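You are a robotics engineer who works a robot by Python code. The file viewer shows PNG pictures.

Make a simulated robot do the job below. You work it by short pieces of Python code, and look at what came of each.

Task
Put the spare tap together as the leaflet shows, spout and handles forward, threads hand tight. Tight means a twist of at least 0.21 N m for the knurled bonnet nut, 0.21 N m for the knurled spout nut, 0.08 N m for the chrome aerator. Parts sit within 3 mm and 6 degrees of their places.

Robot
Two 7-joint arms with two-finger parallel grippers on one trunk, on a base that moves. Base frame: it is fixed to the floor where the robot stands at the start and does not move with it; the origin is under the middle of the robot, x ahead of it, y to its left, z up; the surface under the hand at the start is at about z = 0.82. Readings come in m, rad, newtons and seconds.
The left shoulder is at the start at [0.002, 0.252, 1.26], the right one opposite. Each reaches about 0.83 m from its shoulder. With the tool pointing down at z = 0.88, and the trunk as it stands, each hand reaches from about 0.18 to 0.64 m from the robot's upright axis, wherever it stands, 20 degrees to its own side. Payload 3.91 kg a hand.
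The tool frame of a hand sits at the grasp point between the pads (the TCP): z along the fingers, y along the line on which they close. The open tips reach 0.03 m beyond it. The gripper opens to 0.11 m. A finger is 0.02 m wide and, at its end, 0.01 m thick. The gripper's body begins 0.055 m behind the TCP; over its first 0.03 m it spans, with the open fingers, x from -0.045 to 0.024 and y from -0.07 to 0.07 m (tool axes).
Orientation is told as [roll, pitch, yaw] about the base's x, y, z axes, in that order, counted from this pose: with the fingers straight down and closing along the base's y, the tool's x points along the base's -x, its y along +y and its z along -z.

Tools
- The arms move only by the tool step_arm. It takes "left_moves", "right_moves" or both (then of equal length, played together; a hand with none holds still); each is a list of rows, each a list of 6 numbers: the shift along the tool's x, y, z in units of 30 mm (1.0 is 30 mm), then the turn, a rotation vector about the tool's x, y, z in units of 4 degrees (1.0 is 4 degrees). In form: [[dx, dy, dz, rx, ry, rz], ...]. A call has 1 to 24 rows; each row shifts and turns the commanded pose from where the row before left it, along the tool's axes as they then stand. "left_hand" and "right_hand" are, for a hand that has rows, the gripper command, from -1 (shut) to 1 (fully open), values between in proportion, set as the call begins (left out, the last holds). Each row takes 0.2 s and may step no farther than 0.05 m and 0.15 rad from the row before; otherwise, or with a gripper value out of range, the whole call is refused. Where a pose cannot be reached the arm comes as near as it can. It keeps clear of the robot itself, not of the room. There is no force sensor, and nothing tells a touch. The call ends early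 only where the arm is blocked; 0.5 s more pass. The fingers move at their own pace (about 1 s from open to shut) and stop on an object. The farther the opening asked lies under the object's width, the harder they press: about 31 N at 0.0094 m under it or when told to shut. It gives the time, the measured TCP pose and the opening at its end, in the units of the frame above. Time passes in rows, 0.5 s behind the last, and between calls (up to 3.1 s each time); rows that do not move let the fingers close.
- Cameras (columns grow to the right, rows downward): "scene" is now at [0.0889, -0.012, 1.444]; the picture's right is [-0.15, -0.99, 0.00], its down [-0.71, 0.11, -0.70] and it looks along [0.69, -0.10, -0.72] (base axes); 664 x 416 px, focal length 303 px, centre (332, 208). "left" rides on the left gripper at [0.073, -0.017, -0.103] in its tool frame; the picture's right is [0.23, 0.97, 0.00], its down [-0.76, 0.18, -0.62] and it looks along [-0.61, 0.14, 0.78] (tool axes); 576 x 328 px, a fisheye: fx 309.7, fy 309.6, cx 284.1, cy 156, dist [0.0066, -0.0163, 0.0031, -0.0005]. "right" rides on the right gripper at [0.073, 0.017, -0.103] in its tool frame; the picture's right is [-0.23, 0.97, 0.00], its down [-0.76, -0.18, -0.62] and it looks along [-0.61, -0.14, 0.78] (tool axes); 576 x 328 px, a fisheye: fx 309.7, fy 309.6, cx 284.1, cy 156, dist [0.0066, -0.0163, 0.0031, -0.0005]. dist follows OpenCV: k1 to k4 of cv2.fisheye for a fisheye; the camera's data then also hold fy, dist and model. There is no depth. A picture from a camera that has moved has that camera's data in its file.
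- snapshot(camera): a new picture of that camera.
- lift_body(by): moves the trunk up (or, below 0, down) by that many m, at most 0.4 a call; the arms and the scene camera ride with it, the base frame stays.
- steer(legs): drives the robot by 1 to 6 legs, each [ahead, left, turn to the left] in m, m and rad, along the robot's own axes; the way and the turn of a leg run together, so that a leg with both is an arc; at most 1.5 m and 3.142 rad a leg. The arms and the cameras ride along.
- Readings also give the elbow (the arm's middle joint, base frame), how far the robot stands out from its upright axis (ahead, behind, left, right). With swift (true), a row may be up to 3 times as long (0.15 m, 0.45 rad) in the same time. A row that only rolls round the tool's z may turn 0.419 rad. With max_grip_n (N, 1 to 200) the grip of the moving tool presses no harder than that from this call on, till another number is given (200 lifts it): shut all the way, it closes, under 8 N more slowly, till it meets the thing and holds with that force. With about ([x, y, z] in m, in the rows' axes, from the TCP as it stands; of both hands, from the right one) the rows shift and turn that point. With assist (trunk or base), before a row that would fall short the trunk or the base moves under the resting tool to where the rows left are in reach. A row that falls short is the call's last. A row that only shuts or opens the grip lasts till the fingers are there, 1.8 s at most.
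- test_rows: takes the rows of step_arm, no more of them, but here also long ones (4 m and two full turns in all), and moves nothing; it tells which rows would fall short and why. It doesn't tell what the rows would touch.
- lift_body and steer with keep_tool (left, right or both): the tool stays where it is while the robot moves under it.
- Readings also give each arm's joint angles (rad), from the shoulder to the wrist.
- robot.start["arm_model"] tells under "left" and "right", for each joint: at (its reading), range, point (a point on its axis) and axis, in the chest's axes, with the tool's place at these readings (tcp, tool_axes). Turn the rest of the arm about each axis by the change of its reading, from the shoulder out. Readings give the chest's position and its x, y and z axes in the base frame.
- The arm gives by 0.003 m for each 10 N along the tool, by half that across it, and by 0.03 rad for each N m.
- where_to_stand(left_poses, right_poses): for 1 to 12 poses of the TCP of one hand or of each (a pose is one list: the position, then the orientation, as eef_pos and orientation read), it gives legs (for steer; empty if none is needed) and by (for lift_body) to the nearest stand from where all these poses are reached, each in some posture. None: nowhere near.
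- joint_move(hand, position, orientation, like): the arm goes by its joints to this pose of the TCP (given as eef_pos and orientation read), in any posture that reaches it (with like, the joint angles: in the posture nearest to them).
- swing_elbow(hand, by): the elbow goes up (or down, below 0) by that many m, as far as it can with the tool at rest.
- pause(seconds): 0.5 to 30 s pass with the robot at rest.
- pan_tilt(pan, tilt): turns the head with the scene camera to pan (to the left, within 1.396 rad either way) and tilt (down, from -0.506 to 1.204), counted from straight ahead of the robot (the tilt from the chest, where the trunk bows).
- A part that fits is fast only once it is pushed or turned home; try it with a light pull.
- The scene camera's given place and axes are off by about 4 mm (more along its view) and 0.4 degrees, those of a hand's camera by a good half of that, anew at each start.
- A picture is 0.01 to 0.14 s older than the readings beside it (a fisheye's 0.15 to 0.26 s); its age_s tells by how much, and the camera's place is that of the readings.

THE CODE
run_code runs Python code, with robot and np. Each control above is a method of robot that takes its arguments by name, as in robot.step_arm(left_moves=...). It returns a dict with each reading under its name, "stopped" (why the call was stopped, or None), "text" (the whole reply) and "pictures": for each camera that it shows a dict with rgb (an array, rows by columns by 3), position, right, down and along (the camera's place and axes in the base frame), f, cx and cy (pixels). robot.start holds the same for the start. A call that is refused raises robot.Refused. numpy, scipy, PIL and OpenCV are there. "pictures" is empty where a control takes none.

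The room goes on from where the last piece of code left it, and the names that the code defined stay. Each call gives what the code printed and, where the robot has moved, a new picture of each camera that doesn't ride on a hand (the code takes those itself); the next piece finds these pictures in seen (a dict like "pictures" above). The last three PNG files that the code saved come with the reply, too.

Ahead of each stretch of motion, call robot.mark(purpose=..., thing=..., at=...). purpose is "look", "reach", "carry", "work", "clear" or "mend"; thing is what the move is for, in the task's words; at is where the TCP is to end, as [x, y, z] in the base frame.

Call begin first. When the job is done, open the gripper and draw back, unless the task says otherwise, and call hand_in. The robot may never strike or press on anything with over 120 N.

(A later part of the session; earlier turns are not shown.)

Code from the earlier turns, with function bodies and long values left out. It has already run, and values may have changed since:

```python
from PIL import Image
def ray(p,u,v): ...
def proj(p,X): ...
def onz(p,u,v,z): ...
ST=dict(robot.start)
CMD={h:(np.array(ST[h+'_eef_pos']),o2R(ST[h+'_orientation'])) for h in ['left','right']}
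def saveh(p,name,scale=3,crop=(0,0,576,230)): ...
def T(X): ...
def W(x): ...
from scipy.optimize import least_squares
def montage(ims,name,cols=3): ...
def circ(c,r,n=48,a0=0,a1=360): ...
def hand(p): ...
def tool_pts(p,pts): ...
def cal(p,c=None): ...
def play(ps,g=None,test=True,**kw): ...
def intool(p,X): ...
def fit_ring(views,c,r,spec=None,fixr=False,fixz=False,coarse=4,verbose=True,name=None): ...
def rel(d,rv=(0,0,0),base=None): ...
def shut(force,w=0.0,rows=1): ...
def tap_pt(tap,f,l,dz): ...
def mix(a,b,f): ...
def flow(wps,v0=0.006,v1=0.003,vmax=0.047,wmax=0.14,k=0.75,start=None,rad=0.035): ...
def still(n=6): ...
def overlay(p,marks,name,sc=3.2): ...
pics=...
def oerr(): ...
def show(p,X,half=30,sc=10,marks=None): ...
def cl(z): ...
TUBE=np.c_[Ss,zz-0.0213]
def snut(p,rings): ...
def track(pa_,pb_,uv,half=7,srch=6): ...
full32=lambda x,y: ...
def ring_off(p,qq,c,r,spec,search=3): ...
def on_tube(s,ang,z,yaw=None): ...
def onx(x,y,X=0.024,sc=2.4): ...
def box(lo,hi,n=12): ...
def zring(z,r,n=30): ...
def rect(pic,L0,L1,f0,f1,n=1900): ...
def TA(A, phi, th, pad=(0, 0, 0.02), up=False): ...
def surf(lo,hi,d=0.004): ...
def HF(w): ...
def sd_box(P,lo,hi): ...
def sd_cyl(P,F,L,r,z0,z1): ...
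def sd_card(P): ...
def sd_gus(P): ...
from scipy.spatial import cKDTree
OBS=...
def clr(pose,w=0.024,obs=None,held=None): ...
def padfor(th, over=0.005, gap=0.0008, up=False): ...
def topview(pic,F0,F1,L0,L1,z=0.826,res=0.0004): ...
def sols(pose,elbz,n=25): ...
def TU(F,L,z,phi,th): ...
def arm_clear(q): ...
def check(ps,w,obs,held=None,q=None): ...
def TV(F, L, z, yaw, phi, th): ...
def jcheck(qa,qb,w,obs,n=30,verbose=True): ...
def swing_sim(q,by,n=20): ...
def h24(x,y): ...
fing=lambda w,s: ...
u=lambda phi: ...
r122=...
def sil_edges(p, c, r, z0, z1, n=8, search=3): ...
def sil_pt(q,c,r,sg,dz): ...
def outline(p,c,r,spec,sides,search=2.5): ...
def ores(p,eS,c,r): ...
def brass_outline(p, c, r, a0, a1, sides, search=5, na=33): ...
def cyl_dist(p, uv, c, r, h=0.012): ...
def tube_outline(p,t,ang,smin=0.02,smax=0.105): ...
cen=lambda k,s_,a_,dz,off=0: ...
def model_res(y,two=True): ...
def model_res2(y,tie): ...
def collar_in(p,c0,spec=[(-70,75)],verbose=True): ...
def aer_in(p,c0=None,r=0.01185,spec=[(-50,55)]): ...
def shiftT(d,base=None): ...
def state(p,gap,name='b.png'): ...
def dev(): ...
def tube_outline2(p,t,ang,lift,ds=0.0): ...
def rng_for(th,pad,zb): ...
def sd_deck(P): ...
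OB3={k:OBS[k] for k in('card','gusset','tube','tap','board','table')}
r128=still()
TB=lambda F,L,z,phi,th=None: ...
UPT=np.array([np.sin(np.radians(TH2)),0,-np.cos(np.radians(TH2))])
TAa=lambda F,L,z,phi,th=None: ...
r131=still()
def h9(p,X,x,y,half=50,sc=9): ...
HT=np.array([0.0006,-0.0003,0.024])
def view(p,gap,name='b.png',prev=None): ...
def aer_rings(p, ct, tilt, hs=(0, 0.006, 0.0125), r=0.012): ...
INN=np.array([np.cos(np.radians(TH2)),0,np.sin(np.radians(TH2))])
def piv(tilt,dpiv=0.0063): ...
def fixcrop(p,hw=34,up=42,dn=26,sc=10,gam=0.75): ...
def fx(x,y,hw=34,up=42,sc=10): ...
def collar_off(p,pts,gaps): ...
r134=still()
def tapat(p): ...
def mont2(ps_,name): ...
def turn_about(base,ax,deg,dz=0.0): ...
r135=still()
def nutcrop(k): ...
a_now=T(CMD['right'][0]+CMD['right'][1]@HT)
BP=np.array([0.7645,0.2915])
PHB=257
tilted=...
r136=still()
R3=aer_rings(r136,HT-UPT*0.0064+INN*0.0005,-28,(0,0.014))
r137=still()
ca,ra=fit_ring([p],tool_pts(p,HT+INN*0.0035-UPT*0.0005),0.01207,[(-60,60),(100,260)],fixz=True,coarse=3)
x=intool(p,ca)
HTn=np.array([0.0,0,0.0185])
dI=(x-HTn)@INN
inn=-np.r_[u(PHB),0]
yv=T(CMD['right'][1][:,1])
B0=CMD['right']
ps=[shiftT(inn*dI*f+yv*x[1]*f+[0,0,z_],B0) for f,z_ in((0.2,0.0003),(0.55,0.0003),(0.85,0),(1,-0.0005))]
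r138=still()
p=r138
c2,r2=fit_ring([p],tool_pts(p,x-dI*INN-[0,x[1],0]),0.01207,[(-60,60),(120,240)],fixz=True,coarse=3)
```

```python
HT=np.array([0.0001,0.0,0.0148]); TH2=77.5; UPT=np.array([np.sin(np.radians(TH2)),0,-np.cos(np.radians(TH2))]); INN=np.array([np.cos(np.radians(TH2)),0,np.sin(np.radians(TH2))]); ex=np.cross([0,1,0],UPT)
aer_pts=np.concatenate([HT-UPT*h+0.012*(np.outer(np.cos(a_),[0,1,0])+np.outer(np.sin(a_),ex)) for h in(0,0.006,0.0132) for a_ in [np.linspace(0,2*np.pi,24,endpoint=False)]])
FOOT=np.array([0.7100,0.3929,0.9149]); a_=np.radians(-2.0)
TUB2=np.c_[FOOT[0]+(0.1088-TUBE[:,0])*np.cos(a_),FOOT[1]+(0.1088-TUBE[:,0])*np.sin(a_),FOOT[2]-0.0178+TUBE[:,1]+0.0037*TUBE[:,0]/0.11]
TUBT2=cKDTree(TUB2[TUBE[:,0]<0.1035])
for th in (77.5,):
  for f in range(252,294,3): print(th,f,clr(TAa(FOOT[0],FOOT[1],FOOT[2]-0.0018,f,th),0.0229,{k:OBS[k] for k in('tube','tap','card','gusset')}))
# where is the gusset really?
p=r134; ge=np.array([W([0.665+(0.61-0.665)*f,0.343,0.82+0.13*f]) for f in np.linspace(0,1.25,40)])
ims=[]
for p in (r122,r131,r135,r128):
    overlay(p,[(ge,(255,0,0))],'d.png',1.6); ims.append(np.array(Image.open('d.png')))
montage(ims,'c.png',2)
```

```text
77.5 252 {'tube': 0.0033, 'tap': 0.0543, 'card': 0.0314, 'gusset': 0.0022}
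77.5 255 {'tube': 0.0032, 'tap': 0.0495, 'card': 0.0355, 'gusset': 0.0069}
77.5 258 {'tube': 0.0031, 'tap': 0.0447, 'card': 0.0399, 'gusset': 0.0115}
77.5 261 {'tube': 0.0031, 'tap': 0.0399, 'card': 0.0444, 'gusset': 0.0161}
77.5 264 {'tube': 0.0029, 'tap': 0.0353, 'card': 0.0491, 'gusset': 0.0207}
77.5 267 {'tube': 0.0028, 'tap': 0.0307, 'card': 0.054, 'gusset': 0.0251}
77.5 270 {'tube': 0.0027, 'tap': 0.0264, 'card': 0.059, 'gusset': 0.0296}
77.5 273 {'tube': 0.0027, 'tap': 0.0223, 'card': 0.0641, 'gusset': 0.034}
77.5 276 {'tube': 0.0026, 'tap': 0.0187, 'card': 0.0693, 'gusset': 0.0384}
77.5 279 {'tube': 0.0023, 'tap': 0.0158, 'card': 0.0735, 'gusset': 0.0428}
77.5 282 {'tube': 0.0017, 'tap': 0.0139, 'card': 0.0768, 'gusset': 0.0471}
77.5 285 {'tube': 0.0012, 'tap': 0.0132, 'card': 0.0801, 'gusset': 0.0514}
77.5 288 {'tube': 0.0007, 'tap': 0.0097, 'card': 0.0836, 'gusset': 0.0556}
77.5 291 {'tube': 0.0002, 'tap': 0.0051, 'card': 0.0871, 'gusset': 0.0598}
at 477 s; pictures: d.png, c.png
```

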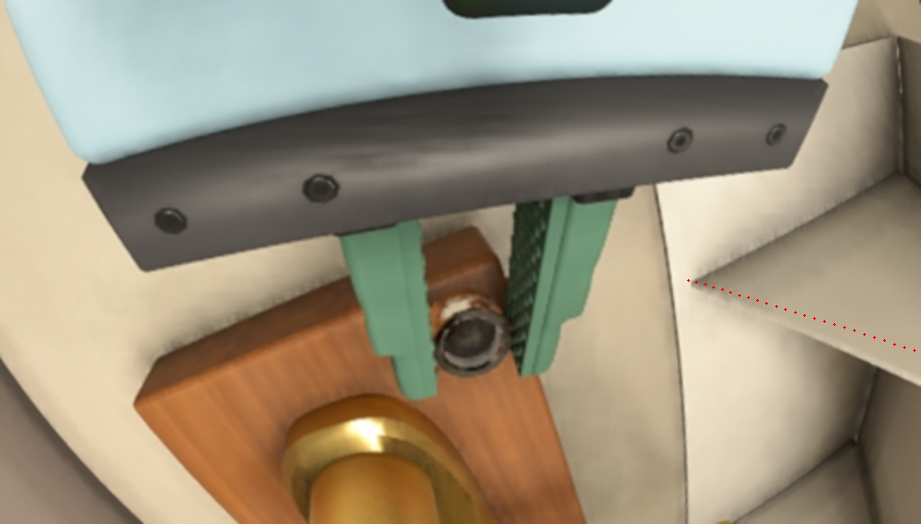

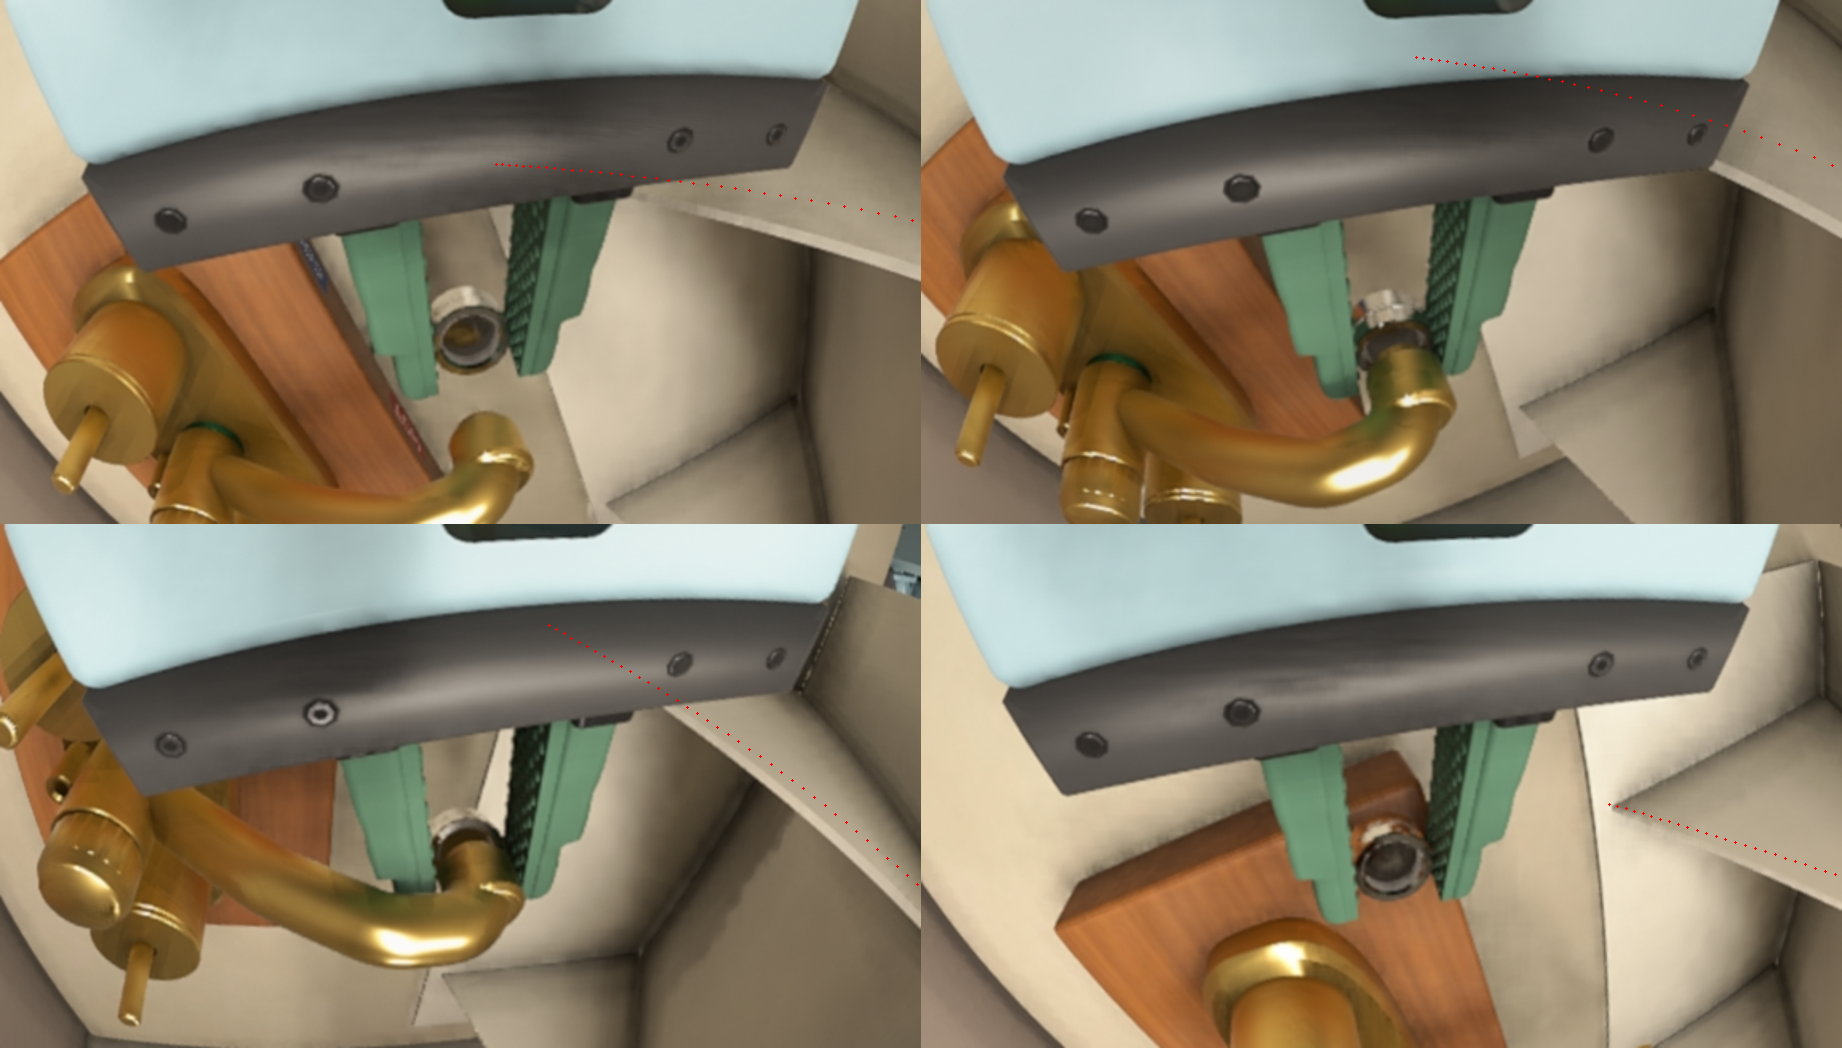

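```python
def h16(x,y): return 575-((x+0.5)/1.6-0.5), 327-((y+0.5)/1.6-0.5)
obs=[(r122,[(680,201),(800,228),(915,263)]),(r131,[(1720-921,167),(1835-921,218)]),(r135,[(690,713-524),(800,800-524),(915,910-524)]),(r128,[(1760-921,858-524),(1835-921,889-524)])]
def gres(y):
    A=W([y[0],y[2],0.82]); B=W([y[1],y[2],0.95]); d=(B-A)/np.linalg.norm(B-A); out=[]
    for p_,pp in obs:
        q=cal(p_); o=np.array(q['position'])
        for xy in pp: r_=ray(q,*h16(*xy)); n=np.cross(r_,d); out.append((A-o)@n/np.linalg.norm(n)/0.001)
    return np.r_[out,(y[0]-0.664)/0.003,(y[2]-0.342)/0.003]
so=least_squares(gres,[0.664,0.625,0.342],x_scale=0.001); print(so.x,np.round(so.fun,1)); GY=so.x
print(T(onz(cal(r128),*h16(1613-921,807-524),0.822)))
def sd_gus(P):
    e=np.array([GY[1]-GY[0],0.13]); e/=np.linalg.norm(e); n=(P[:,0]-GY[0])*e[1]-(P[:,2]-0.82)*e[0]
    d=np.c_[n,np.abs(P[:,1]-GY[2]-0.0015)-0.0015,P[:,2]-1.03]; return np.linalg.norm(np.maximum(d,0),axis=1)+np.minimum(d.max(1),0)
OBS['gusset']=OB3['gusset']=sd_gus
for k in ('r125','r131','r134'): print(k,clr(hand(pics[k]),0.023,{k:OBS[k] for k in('card','gusset')}))
for f in range(252,270,2): print(f,[clr(TAa(FOOT[0],FOOT[1],FOOT[2]-dz,f),0.0229,{k:OBS[k] for k in('gusset',)}) for dz in(0.0018,0.0085)])
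```

```text
[0.661  0.6272 0.3421] [-1.2  0.1  0.5 -2.4 -0.5  0.2  0.1 -0.1  1.2  2.5 -1.   0. ]
[0.6646 0.3436 0.822 ]
r125 {'card': 0.0171, 'gusset': 0.0098}
r131 {'card': 0.0371, 'gusset': 0.0084}
r134 {'card': 0.0313, 'gusset': 0.0081}
252 [{'gusset': 0.0004}, {'gusset': -0.0008}]
254 [{'gusset': 0.0027}, {'gusset': 0.0018}]
256 [{'gusset': 0.0058}, {'gusset': 0.0048}]
258 [{'gusset': 0.0088}, {'gusset': 0.0078}]
260 [{'gusset': 0.0119}, {'gusset': 0.0109}]
262 [{'gusset': 0.015}, {'gusset': 0.0139}]
264 [{'gusset': 0.018}, {'gusset': 0.017}]
266 [{'gusset': 0.0211}, {'gusset': 0.02}]
268 [{'gusset': 0.0241}, {'gusset': 0.023}]
at 477 s; pictures: none, as the robot has not moved
```

```python
TAa=lambda F,L,z,phi,th=None:TA([F,L,z],phi,th or TH2,HT,True)
a0=T(CMD['right'][0]+CMD['right'][1]@HT); print(a0)
AX=np.array([0.7106,0.3927]); PH0=257.5
OB3['collar']=lambda P:np.minimum(sd_cyl(P,*AX,0.0106,0.9131,0.926),sd_cyl(P,*AX,0.008,0.908,0.926))
ps=flow([TAa(a0[0]-0.003,a0[1],0.888,PHB+2),TAa(*(AX+0.042*u(272)),0.9,PH0+4),TAa(*(AX+0.005*u(264)),0.9025,PH0+0.5),TAa(*AX,0.904,PH0)],v0=0.005,v1=0.002,rad=0.015,vmax=0.025); ps+=[ps[-1]]
check(ps,0.0229,OB3,held=aer_pts); print(len(ps))
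robot.mark(purpose='carry',thing='chrome aerator',at=[float(x) for x in TAa(*AX,0.9115,PH0)[0]])
r=play(ps); r139=still(); pics['r139']=r139; print(oerr(),dev(),ST['right_width'])
t139=tapat(r139)
uv0=proj(cal(r139),tool_pts(r139,HT)); u0,v0=int(uv0[0]),int(uv0[1]); print(u0,v0)
p=r139; ft=tap_pt(t139,-0.1093,0.0045,0.019); print('foot - top',np.round(T(ft-tool_pts(p,HT))*1000,1))
Xm=tool_pts(p,HT)+[0,0,0.004]
montage([show(p,Xm,48,9,[(circ(tool_pts(p,HT),0.0119,40),(0,255,255)),(circ(ft,0.0106,40),(255,0,0)),(circ(ft-[0,0,0.0045],0.008,40),(0,255,0))]),show(p,Xm,48,9)],'b.png')
```

```text
[0.7642 0.2924 0.8652]
end q [-0.19  1.04 -0.25  1.75  0.49  0.21 -2.75] elb [ 0.562 -0.057  1.088] min clear 0.105 at row 8 max j2 1.2 min margin [0.78 1.36 2.3  0.76 2.35 1.42 0.25] err 0.0
{'card': (0.0442, 8), 'gusset': (0.0072, 8), 'tube': (0.0118, 8), 'tap': (0.0105, 0), 'board': (0.0064, 0), 'table': (0.016, 0), 'collar': (0.0001, 5)}
arm: card 0.045 lowest 0.888 wall 0.242 max dq [0.06 0.05 0.03 0.07 0.02 0.09 0.02]
10
t 479.2 T [0.7059 0.3799 0.9075] w 0.0229 q [-0.22  1.02 -0.2   1.77  0.37  0.19 -2.65] elbT [ 0.56  -0.062  1.08 ]
(array([-0.0015,  0.0014, -0.0006]), array([ 0.0007,  0.002 , -0.0028]), array([-0.0014,  0.0012,  0.0007]), array([-0.0001, -0.0001,  0.0006])) [-0.8  0.5  0.6] 0.0229
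HT in tap frame [-0.1091  0.0049  0.0088] tap [0.8185 0.3876 0.8948]
279 119
foot - top [-0.2 -0.6 10.2]
at 480 s; pictures: scene, b.png
```

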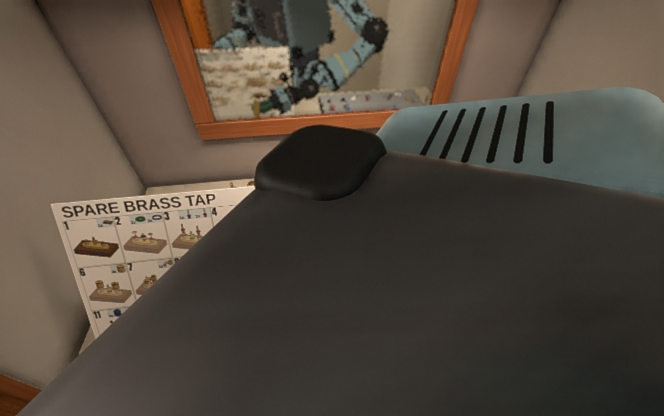

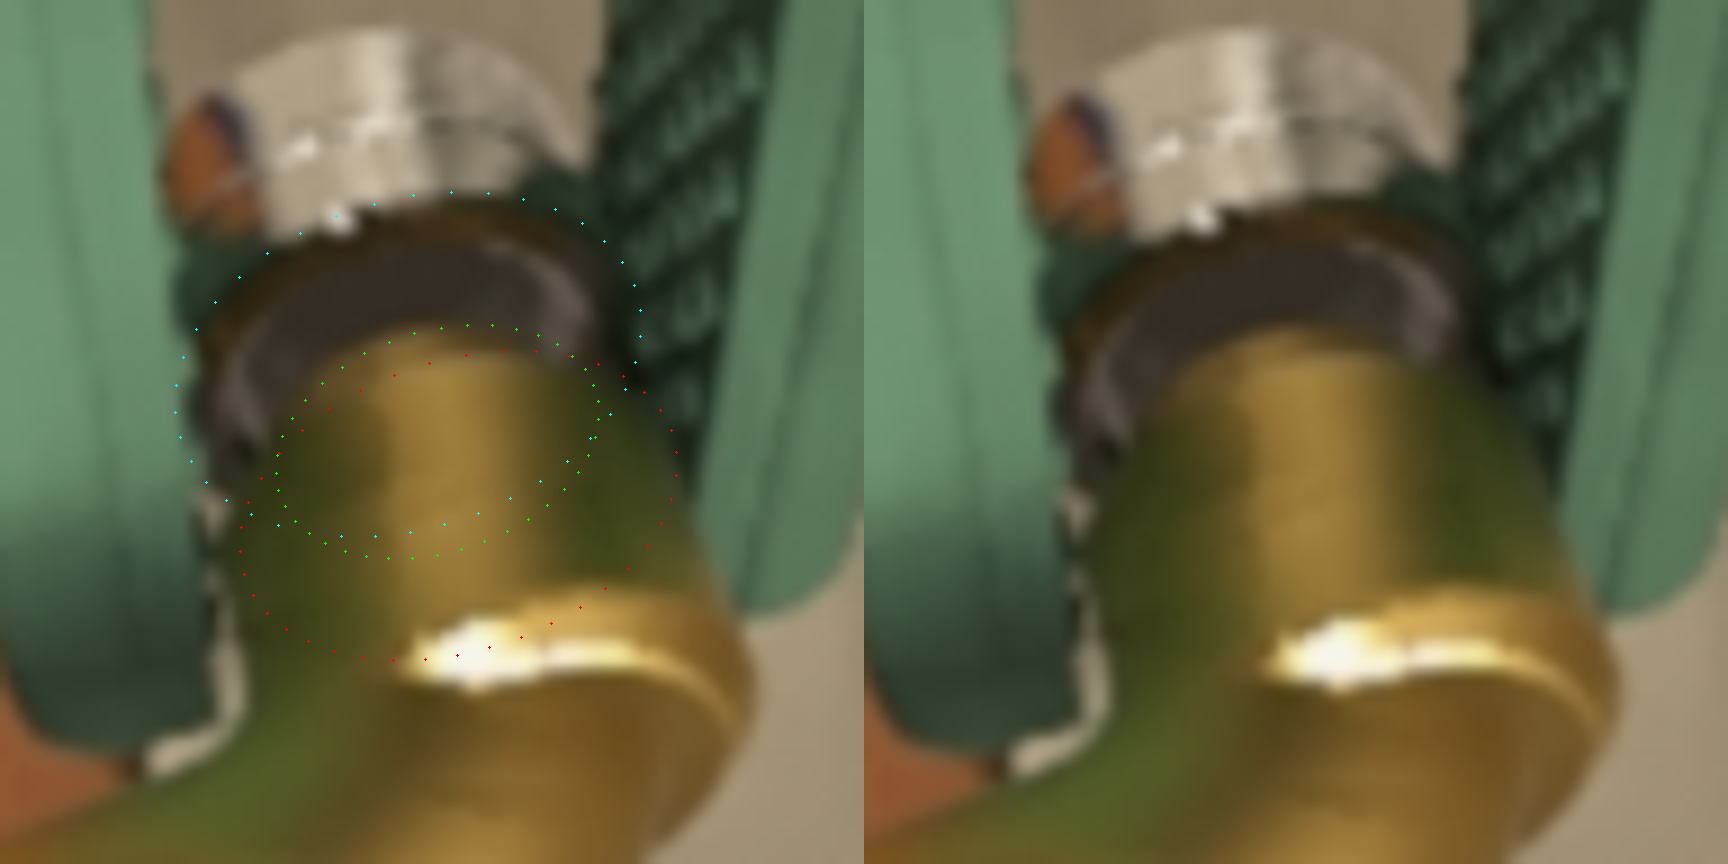

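```python
B0=CMD['right']; dx,dy=0.0001,-0.0002
ps=[shiftT([dx,dy,z_],B0) for z_ in(0.0015,0.0035,0.005,0.0062,0.0072,0.008,0.0086,0.009)]
r=play(ps); r140=still(); pics['r140']=r140; print(oerr(),dev(),ST['right_width'])
t140=tapat(r140); mont2((r139,r140),'b.png')
```

```text
t 481.5 T [0.7064 0.3781 0.9164] w 0.0229 q [-0.23  1.04 -0.18  1.8   0.38  0.18 -2.64] elbT [ 0.559 -0.063  1.086]
(array([ 0.0017, -0.0036,  0.0014]), array([ 0.0026, -0.0022,  0.0016]), array([-0.0012, -0.0004,  0.0004]), array([-0.0002, -0.0001, -0.0013])) [-0.7 -0.3 -0.4] 0.0229
HT in tap frame [-0.1089  0.0039  0.0168] tap [0.8188 0.3883 0.8948]
at 482 s; pictures: scene, b.png
```

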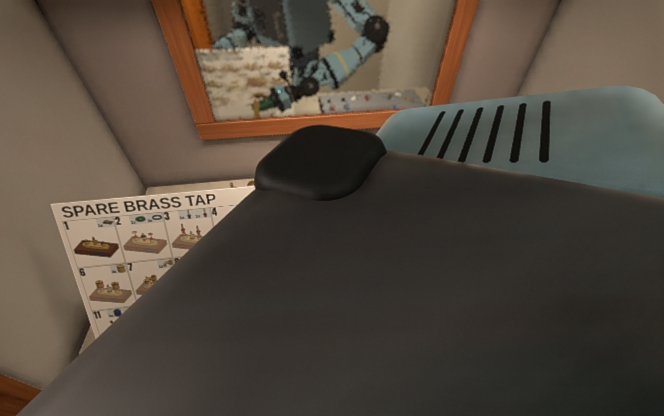

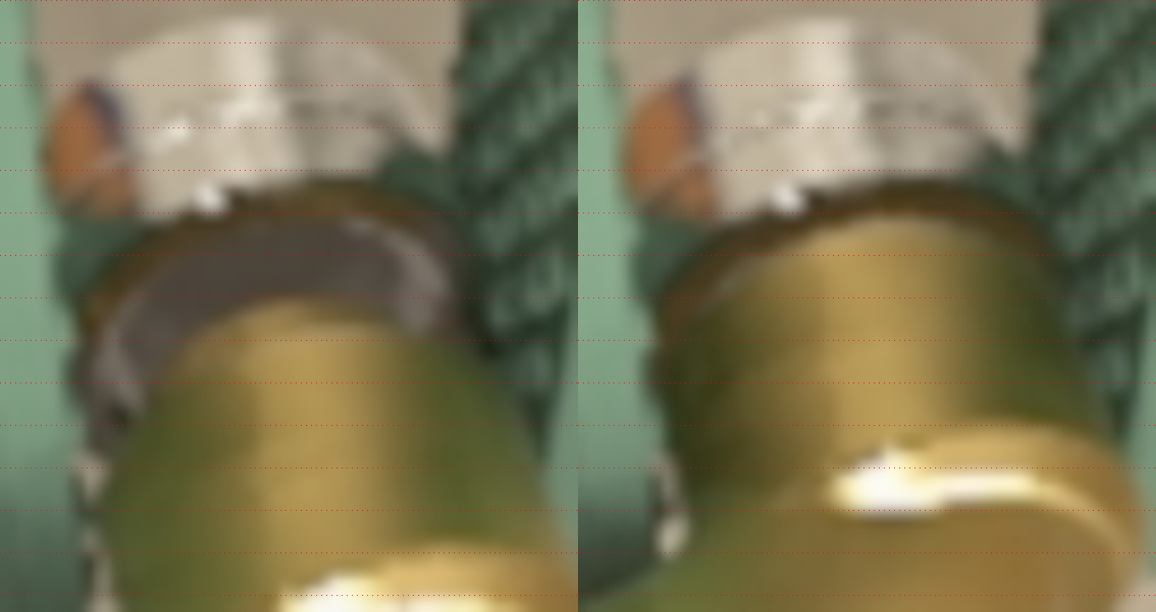

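```python
B0=CMD['right']; AXW=B0[0]+B0[1]@HT; print(T(AXW))
def slow_turn(base,ax,deg,dz0=0.0,dz1=0.0,step=1.4):
    n=int(np.ceil(abs(deg)/step))+2; wt=np.ones(n); wt[[0,-1]]=0.3; wt[[1,-2]]=0.7; f=np.cumsum(wt)/wt.sum()
    return [turn_about(base,ax,deg*x,dz0+(dz1-dz0)*x) for x in f]
robot.mark(purpose='work',thing='chrome aerator',at=[float(x) for x in turn_about(B0,AXW,31)[0]])
ps=slow_turn(B0,AXW,15,0.0006,0.0007)
r=play(ps); r141=still(); pics['r141']=r141; print(oerr(),dev(),ST['right_width'])
mont2((r140,r141),'b.png')
```

```text
[0.7107 0.3925 0.913 ]
t 484.8 T [0.7112 0.3799 0.9154] w 0.0229 q [ 0.04  1.23 -0.53  1.63  0.23  0.49 -2.39] elbT [ 0.607 -0.037  1.133]
(array([-0.0007, -0.0026,  0.0053]), array([-0.0003, -0.0042,  0.0049]), array([-0.0002,  0.0019, -0.0015]), array([-0.0003,  0.0011, -0.0007])) [-0.2  1.5 -1.1] 0.0229
at 485 s; pictures: scene, b.png
```

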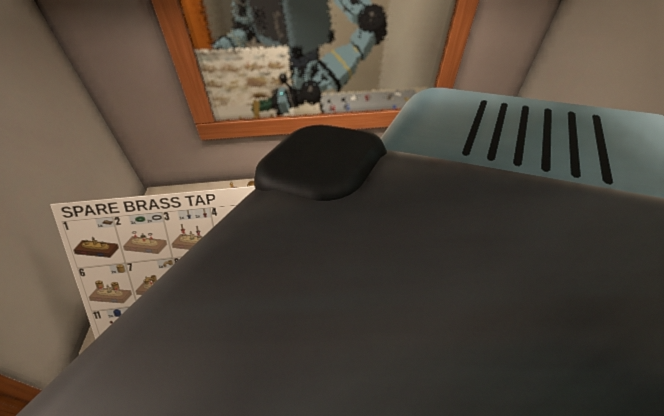

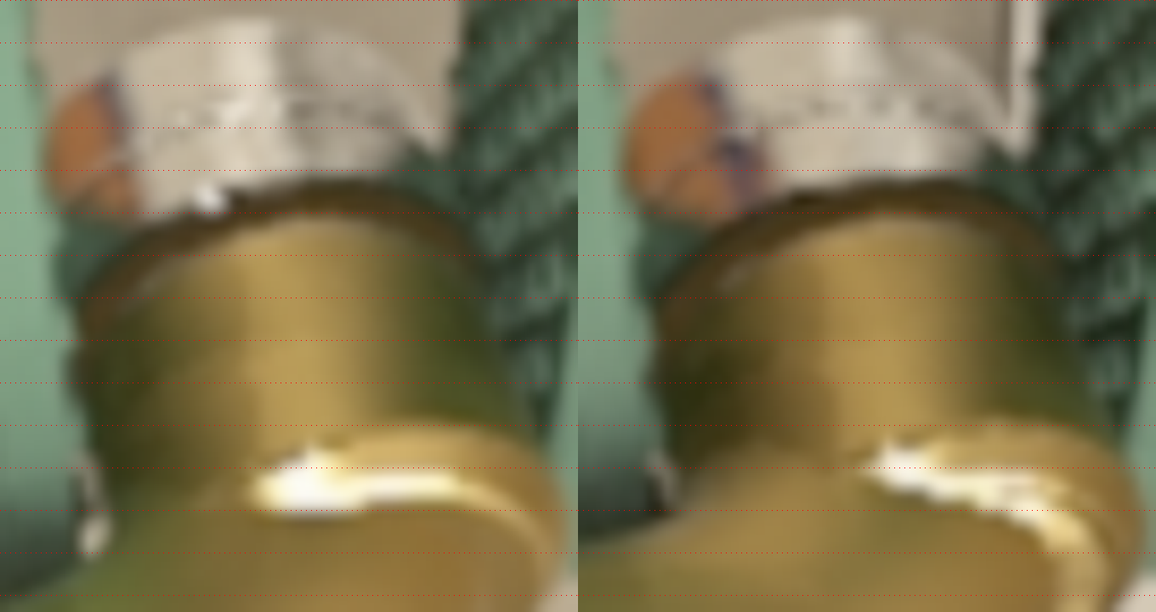

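```python
B1=shiftT([0,0.0003,0]); AXW1=B1[0]+B1[1]@HT
ps=slow_turn(B1,AXW1,16,0.0,0.0)
check(ps,0.0229,{k:OBS[k] for k in('tap','board')})
r=play(ps); r142=still(); pics['r142']=r142; print(oerr(),dev(),ST['right_width'])
mont2((r141,r142),'b.png'); saveh(r142,'a.png',2.4,(0,0,576,260))
```

```text
end q [ 0.33  1.21 -0.77  1.4  -0.08  0.84 -2.14] elb [ 0.625 -0.005  1.131] min clear 0.14 at row 0 max j2 1.24 min margin [1.19 1.32 1.8  0.89 2.64 1.17 0.61] err 0.0
{'tap': (0.0083, 13), 'board': (0.0338, 0)}
arm: card 0.074 lowest 0.924 wall 0.282 max dq [0.03 0.01 0.03 0.02 0.03 0.03 0.03]
t 488.3 T [0.7148 0.3784 0.916 ] w 0.0229 q [ 0.33  1.21 -0.76  1.41 -0.09  0.83 -2.13] elbT [ 0.624 -0.007  1.128]
(array([-0.    , -0.0016,  0.0045]), array([ 0.0001, -0.0013,  0.0047]), array([-0.0003, -0.0006, -0.0005]), array([-0.0004,  0.0002,  0.0001])) [-0.3 -0.2 -0.2] 0.0229
at 489 s; pictures: scene, b.png, a.png
```

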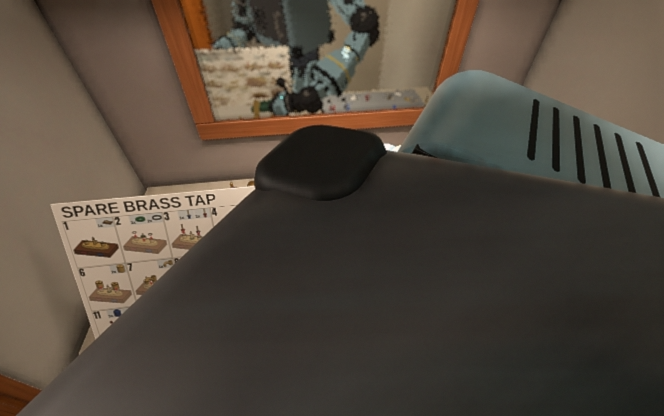

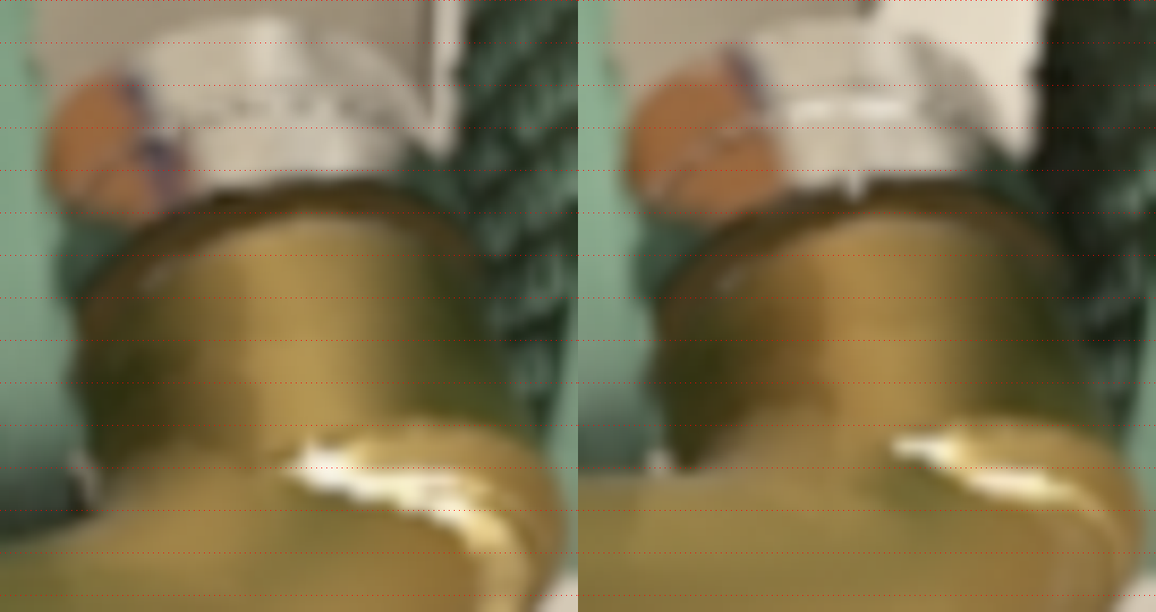

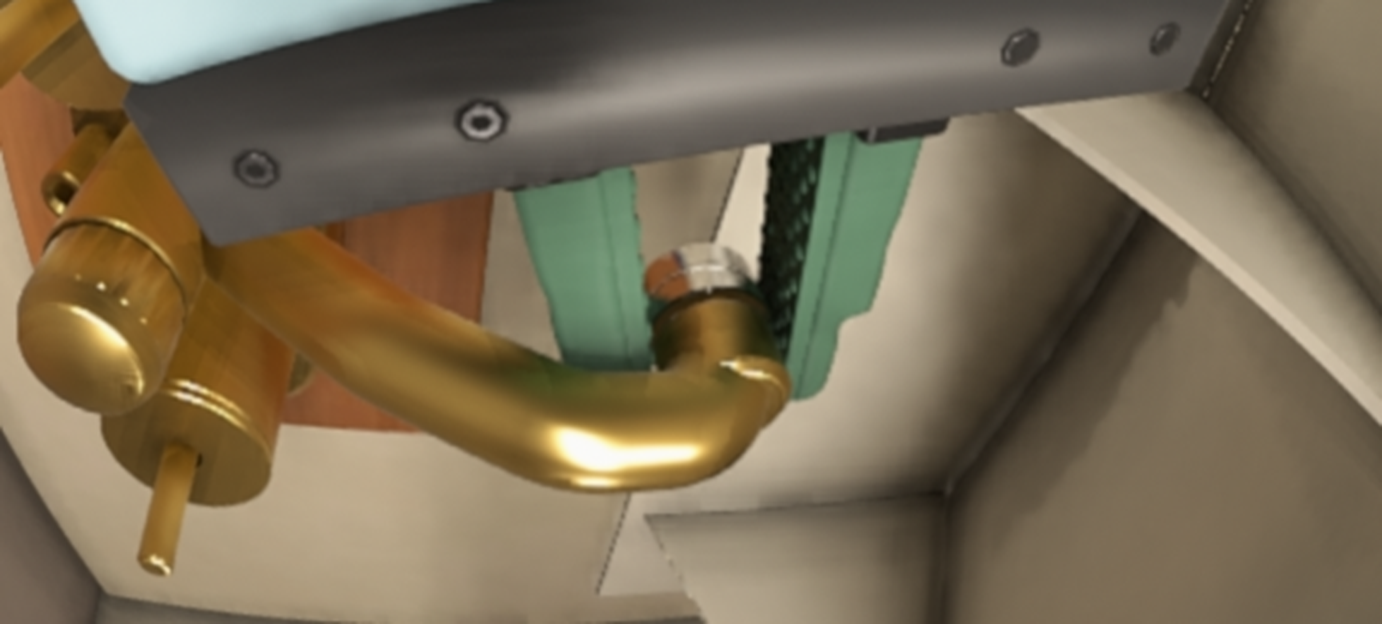

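```python
B0=CMD['right']; r=play([shiftT([0,0,-z_],B0) for z_ in(0.0008,0.0015)]); print(dev())
B1=CMD['right']; r=play([B1]+[shiftT([0,0,-z_],B1) for z_ in(0.0008,0.0017,0.0025)],max_grip_n=2.0)
r143=still(); pics['r143']=r143; print(oerr(),dev(),ST['right_width'])
mont2((r142,r143),'b.png')
```

```text
t 489.3 T [0.7148 0.3787 0.9159] w 0.0229 q [ 0.33  1.21 -0.76  1.4  -0.09  0.84 -2.13] elbT [ 0.622 -0.006  1.129]
[-1.2 -0.8  0.4]
t 490.3 T [0.7151 0.3791 0.9147] w 0.0235 q [ 0.33  1.2  -0.76  1.39 -0.09  0.84 -2.14] elbT [ 0.623 -0.003  1.129]
(array([-0.0016,  0.0044, -0.001 ]), array([-0.0006,  0.0061, -0.0004]), array([-0.0003,  0.0002,  0.0016]), array([-0.0018, -0.0007,  0.0017])) [-1.  -0.3  1.7] 0.0232
at 491 s; pictures: scene, b.png
```

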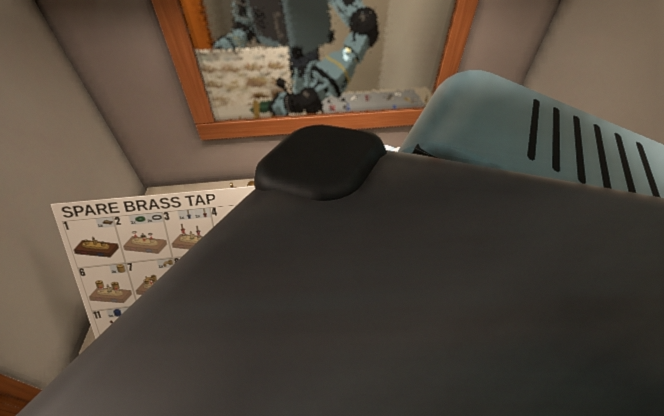

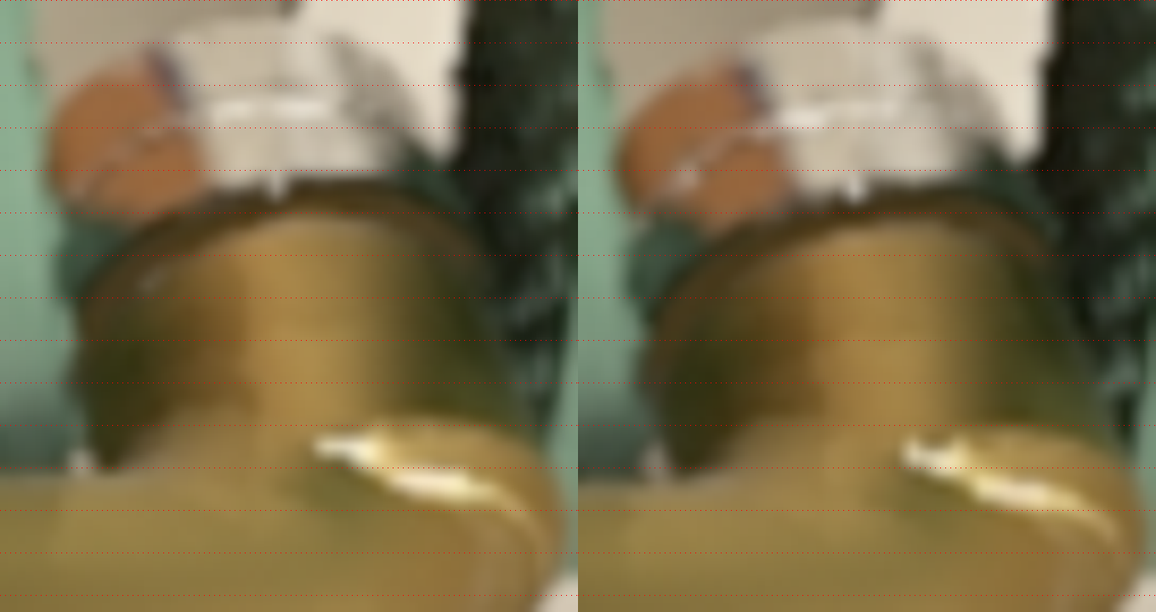

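```python
B1=CMD['right']; r=play([shiftT([0,0,-z_],B1) for z_ in(0.0007,0.0014,0.002)])
r144=still(); pics['r144']=r144; print(oerr(),dev(),ST['right_width'])
mont2((r142,r143,r144),'b.png')
```

```text
t 491.8 T [0.7146 0.3797 0.9133] w 0.0236 q [ 0.33  1.19 -0.76  1.38 -0.09  0.85 -2.14] elbT [ 0.621 -0.003  1.126]
(array([-0.0006,  0.0064, -0.0009]), array([ 0.0012,  0.0062, -0.0006]), array([-0.0007,  0.0007,  0.0024]), array([-0.0017, -0.0007,  0.0013])) [-1.2  0.   1.9] 0.0233
at 492 s; pictures: scene, b.png
```

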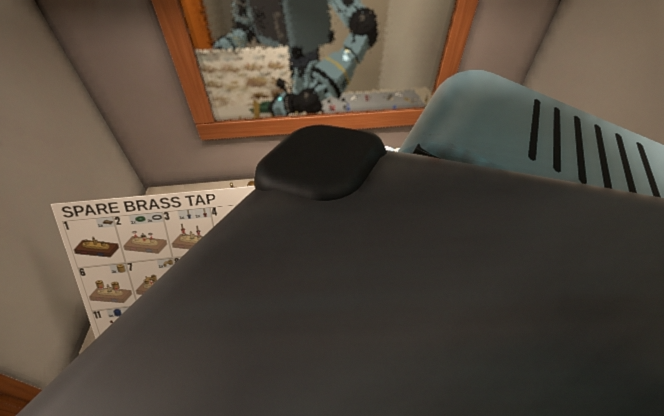

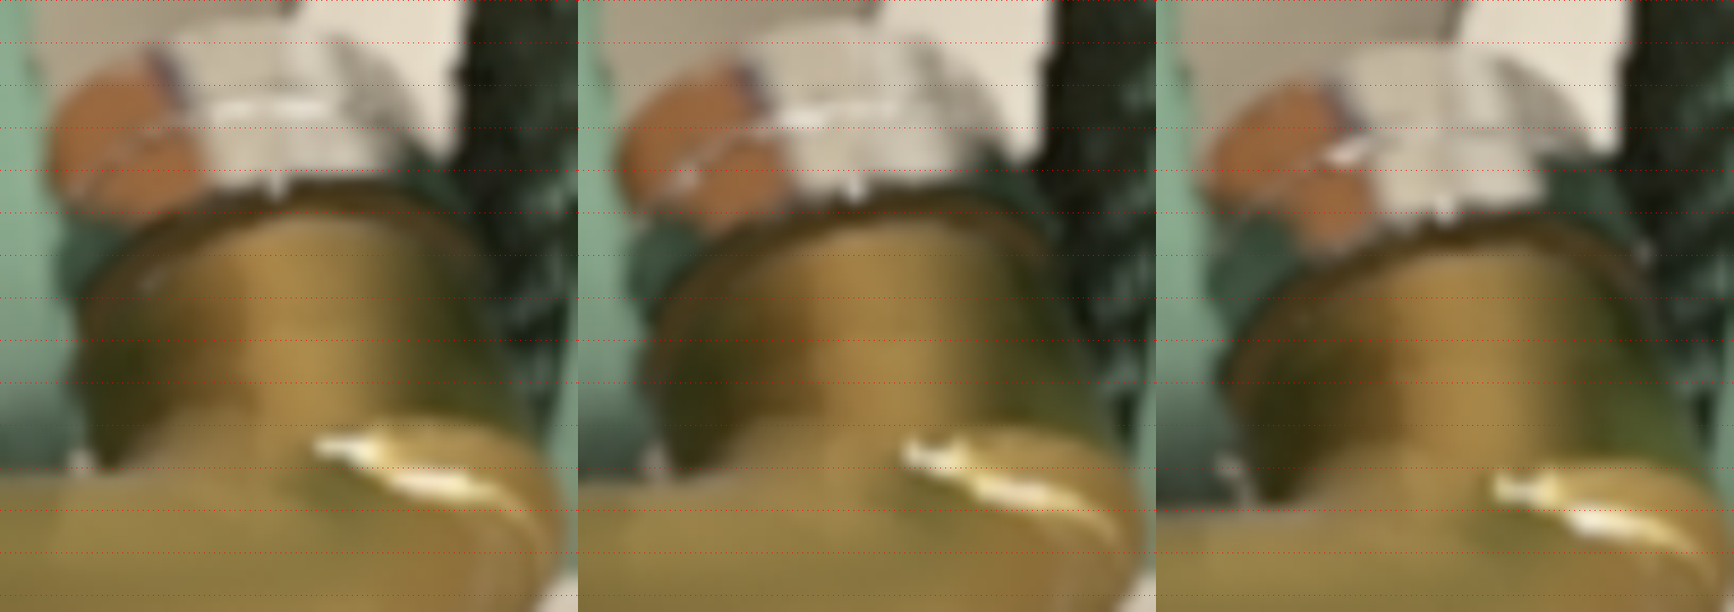

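```python
AXC=np.array([0.7108,0.3927,0.9114])   # aerator top centre, command frame
def RP(pz,y,phi=273.0,low=0.0):
    return TA(AXC,phi,TH2,(0.0032+low+(pz+0.018)*np.tan(np.radians(90-TH2)),y,pz),True)
def real(ps): return shiftT([-0.0006,0.0002,0.0018],ps)
OB4={k:OBS[k] for k in('card','gusset','tube','tap','board')}
for phi in (270,274,278):
    for pz in (-0.018,-0.01,0.0,0.022):
        print(phi,pz,[clr(real(RP(pz,y,phi)),0.028,OB4) for y in(-0.0025,0.0025)])
x=CMD['right'][1].T@(W(AXC)-CMD['right'][0]); print('top in tool now (command)',x,'y axis',T(CMD['right'][1][:,1]))
```

```text
270 -0.018 [{'card': 0.0663, 'gusset': 0.0105, 'tube': 0.0046, 'tap': 0.0161, 'board': 0.0232}, {'card': 0.062, 'gusset': 0.0057, 'tube': 0.0057, 'tap': 0.021, 'board': 0.0232}]
270 -0.01 [{'card': 0.0663, 'gusset': 0.0111, 'tube': 0.0063, 'tap': 0.0161, 'board': 0.0232}, {'card': 0.062, 'gusset': 0.0068, 'tube': 0.0074, 'tap': 0.021, 'board': 0.0232}]
270 0.0 [{'card': 0.0663, 'gusset': 0.0175, 'tube': 0.0084, 'tap': 0.0169, 'board': 0.0232}, {'card': 0.062, 'gusset': 0.0143, 'tube': 0.0096, 'tap': 0.0218, 'board': 0.0232}]
270 0.022 [{'card': 0.0663, 'gusset': 0.0345, 'tube': 0.0145, 'tap': 0.025, 'board': 0.0232}, {'card': 0.062, 'gusset': 0.0313, 'tube': 0.0143, 'tap': 0.0293, 'board': 0.0232}]
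274 -0.018 [{'card': 0.0713, 'gusset': 0.0137, 'tube': 0.0041, 'tap': 0.0131, 'board': 0.0232}, {'card': 0.067, 'gusset': 0.0089, 'tube': 0.0055, 'tap': 0.0178, 'board': 0.0232}]
274 -0.01 [{'card': 0.0718, 'gusset': 0.0161, 'tube': 0.0057, 'tap': 0.0125, 'board': 0.0232}, {'card': 0.0675, 'gusset': 0.0122, 'tube': 0.0072, 'tap': 0.0173, 'board': 0.0232}]
274 0.0 [{'card': 0.0724, 'gusset': 0.0231, 'tube': 0.0078, 'tap': 0.0121, 'board': 0.0232}, {'card': 0.0681, 'gusset': 0.0201, 'tube': 0.0094, 'tap': 0.017, 'board': 0.0232}]
274 0.022 [{'card': 0.0738, 'gusset': 0.0406, 'tube': 0.0139, 'tap': 0.0178, 'board': 0.0232}, {'card': 0.0694, 'gusset': 0.0376, 'tube': 0.0142, 'tap': 0.0223, 'board': 0.0232}]
278 -0.018 [{'card': 0.076, 'gusset': 0.0174, 'tube': 0.0035, 'tap': 0.01, 'board': 0.0232}, {'card': 0.0717, 'gusset': 0.0128, 'tube': 0.005, 'tap': 0.0143, 'board': 0.0232}]
278 -0.01 [{'card': 0.077, 'gusset': 0.0212, 'tube': 0.0051, 'tap': 0.0091, 'board': 0.0232}, {'card': 0.0727, 'gusset': 0.0177, 'tube': 0.0067, 'tap': 0.0134, 'board': 0.0232}]
278 0.0 [{'card': 0.0782, 'gusset': 0.0287, 'tube': 0.0072, 'tap': 0.008, 'board': 0.0232}, {'card': 0.0739, 'gusset': 0.0258, 'tube': 0.0089, 'tap': 0.0127, 'board': 0.0232}]
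278 0.022 [{'card': 0.0809, 'gusset': 0.0467, 'tube': 0.0133, 'tap': 0.0108, 'board': 0.0232}, {'card': 0.0766, 'gusset': 0.0432, 'tube': 0.0141, 'tap': 0.0153, 'board': 0.0232}]
top in tool now (command) [0.0037 0.0001 0.0139] y axis [0.9483 0.3173 0.    ]
at 492 s; pictures: none, as the robot has not moved
```

```python
def ease(n): f=(1-np.cos(np.pi*np.arange(1,n+1)/n))/2; return f
PHR=274.0; YO_=0.0024
B0=CMD['right']; ps=[rel([0,YO_*0.6,0]),rel([0,YO_,0])]
tgt=RP(0.023,-YO_,PHR); ps+=[mix(ps[1],tgt,f) for f in ease(8)]
def stroke(pz0,pz1,y,n=7): return [RP(pz0+(pz1-pz0)*f,y,PHR) for f in ease(n)]
ps+=[RP(0.023,0,PHR),RP(0.023,YO_,PHR)]+stroke(0.023,-0.018,YO_,8)
check([real(x) for x in ps],0.028,OB4); print(len(ps))
robot.mark(purpose='work',thing='chrome aerator',at=[float(x) for x in RP(0.0,0,PHR)[0]])
r=play(ps); r145=still(); pics['r145']=r145; print(oerr(),dev(),ST['right_width'])
def aview(p,sc=9,half=44): return np.clip(255*(show(p,W(AXC+[-0.0006,0.0002,0.003]),half,sc)/255.)**0.75,0,255).astype(np.uint8)
montage([aview(r144),aview(r145)],'b.png'); saveh(r145,'a.png',2.4,(0,0,576,260))
```

```text
end q [ 0.21  1.15 -0.65  1.56  0.1   0.48 -2.3 ] elb [ 0.609 -0.014  1.11 ] min clear 0.125 at row 19 max j2 1.22 min margin [1.19 1.34 1.8  0.93 2.67 1.16 0.62] err 0.0
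{'card': (0.0671, 19), 'gusset': (0.009, 19), 'tube': (0.0019, 1), 'tap': (0.0064, 1), 'board': (0.0232, 9)}
arm: card 0.055 lowest 0.911 wall 0.28 max dq [0.06 0.01 0.04 0.04 0.06 0.06 0.05]
20
t 496.6 T [0.7095 0.4089 0.9043] w 0.0233 q [ 0.19  1.15 -0.63  1.56  0.09  0.48 -2.29] elbT [ 0.61  -0.015  1.109]
(array([-0.0061, -0.0006,  0.0025]), array([-0.0048, -0.0033,  0.004 ]), array([ 0.0021, -0.0003,  0.    ]), array([ 0.0007, -0.001 ,  0.0003])) [ 1.4 -0.7  0.1] 0.0238
at 497 s; pictures: scene, b.png, a.png
```

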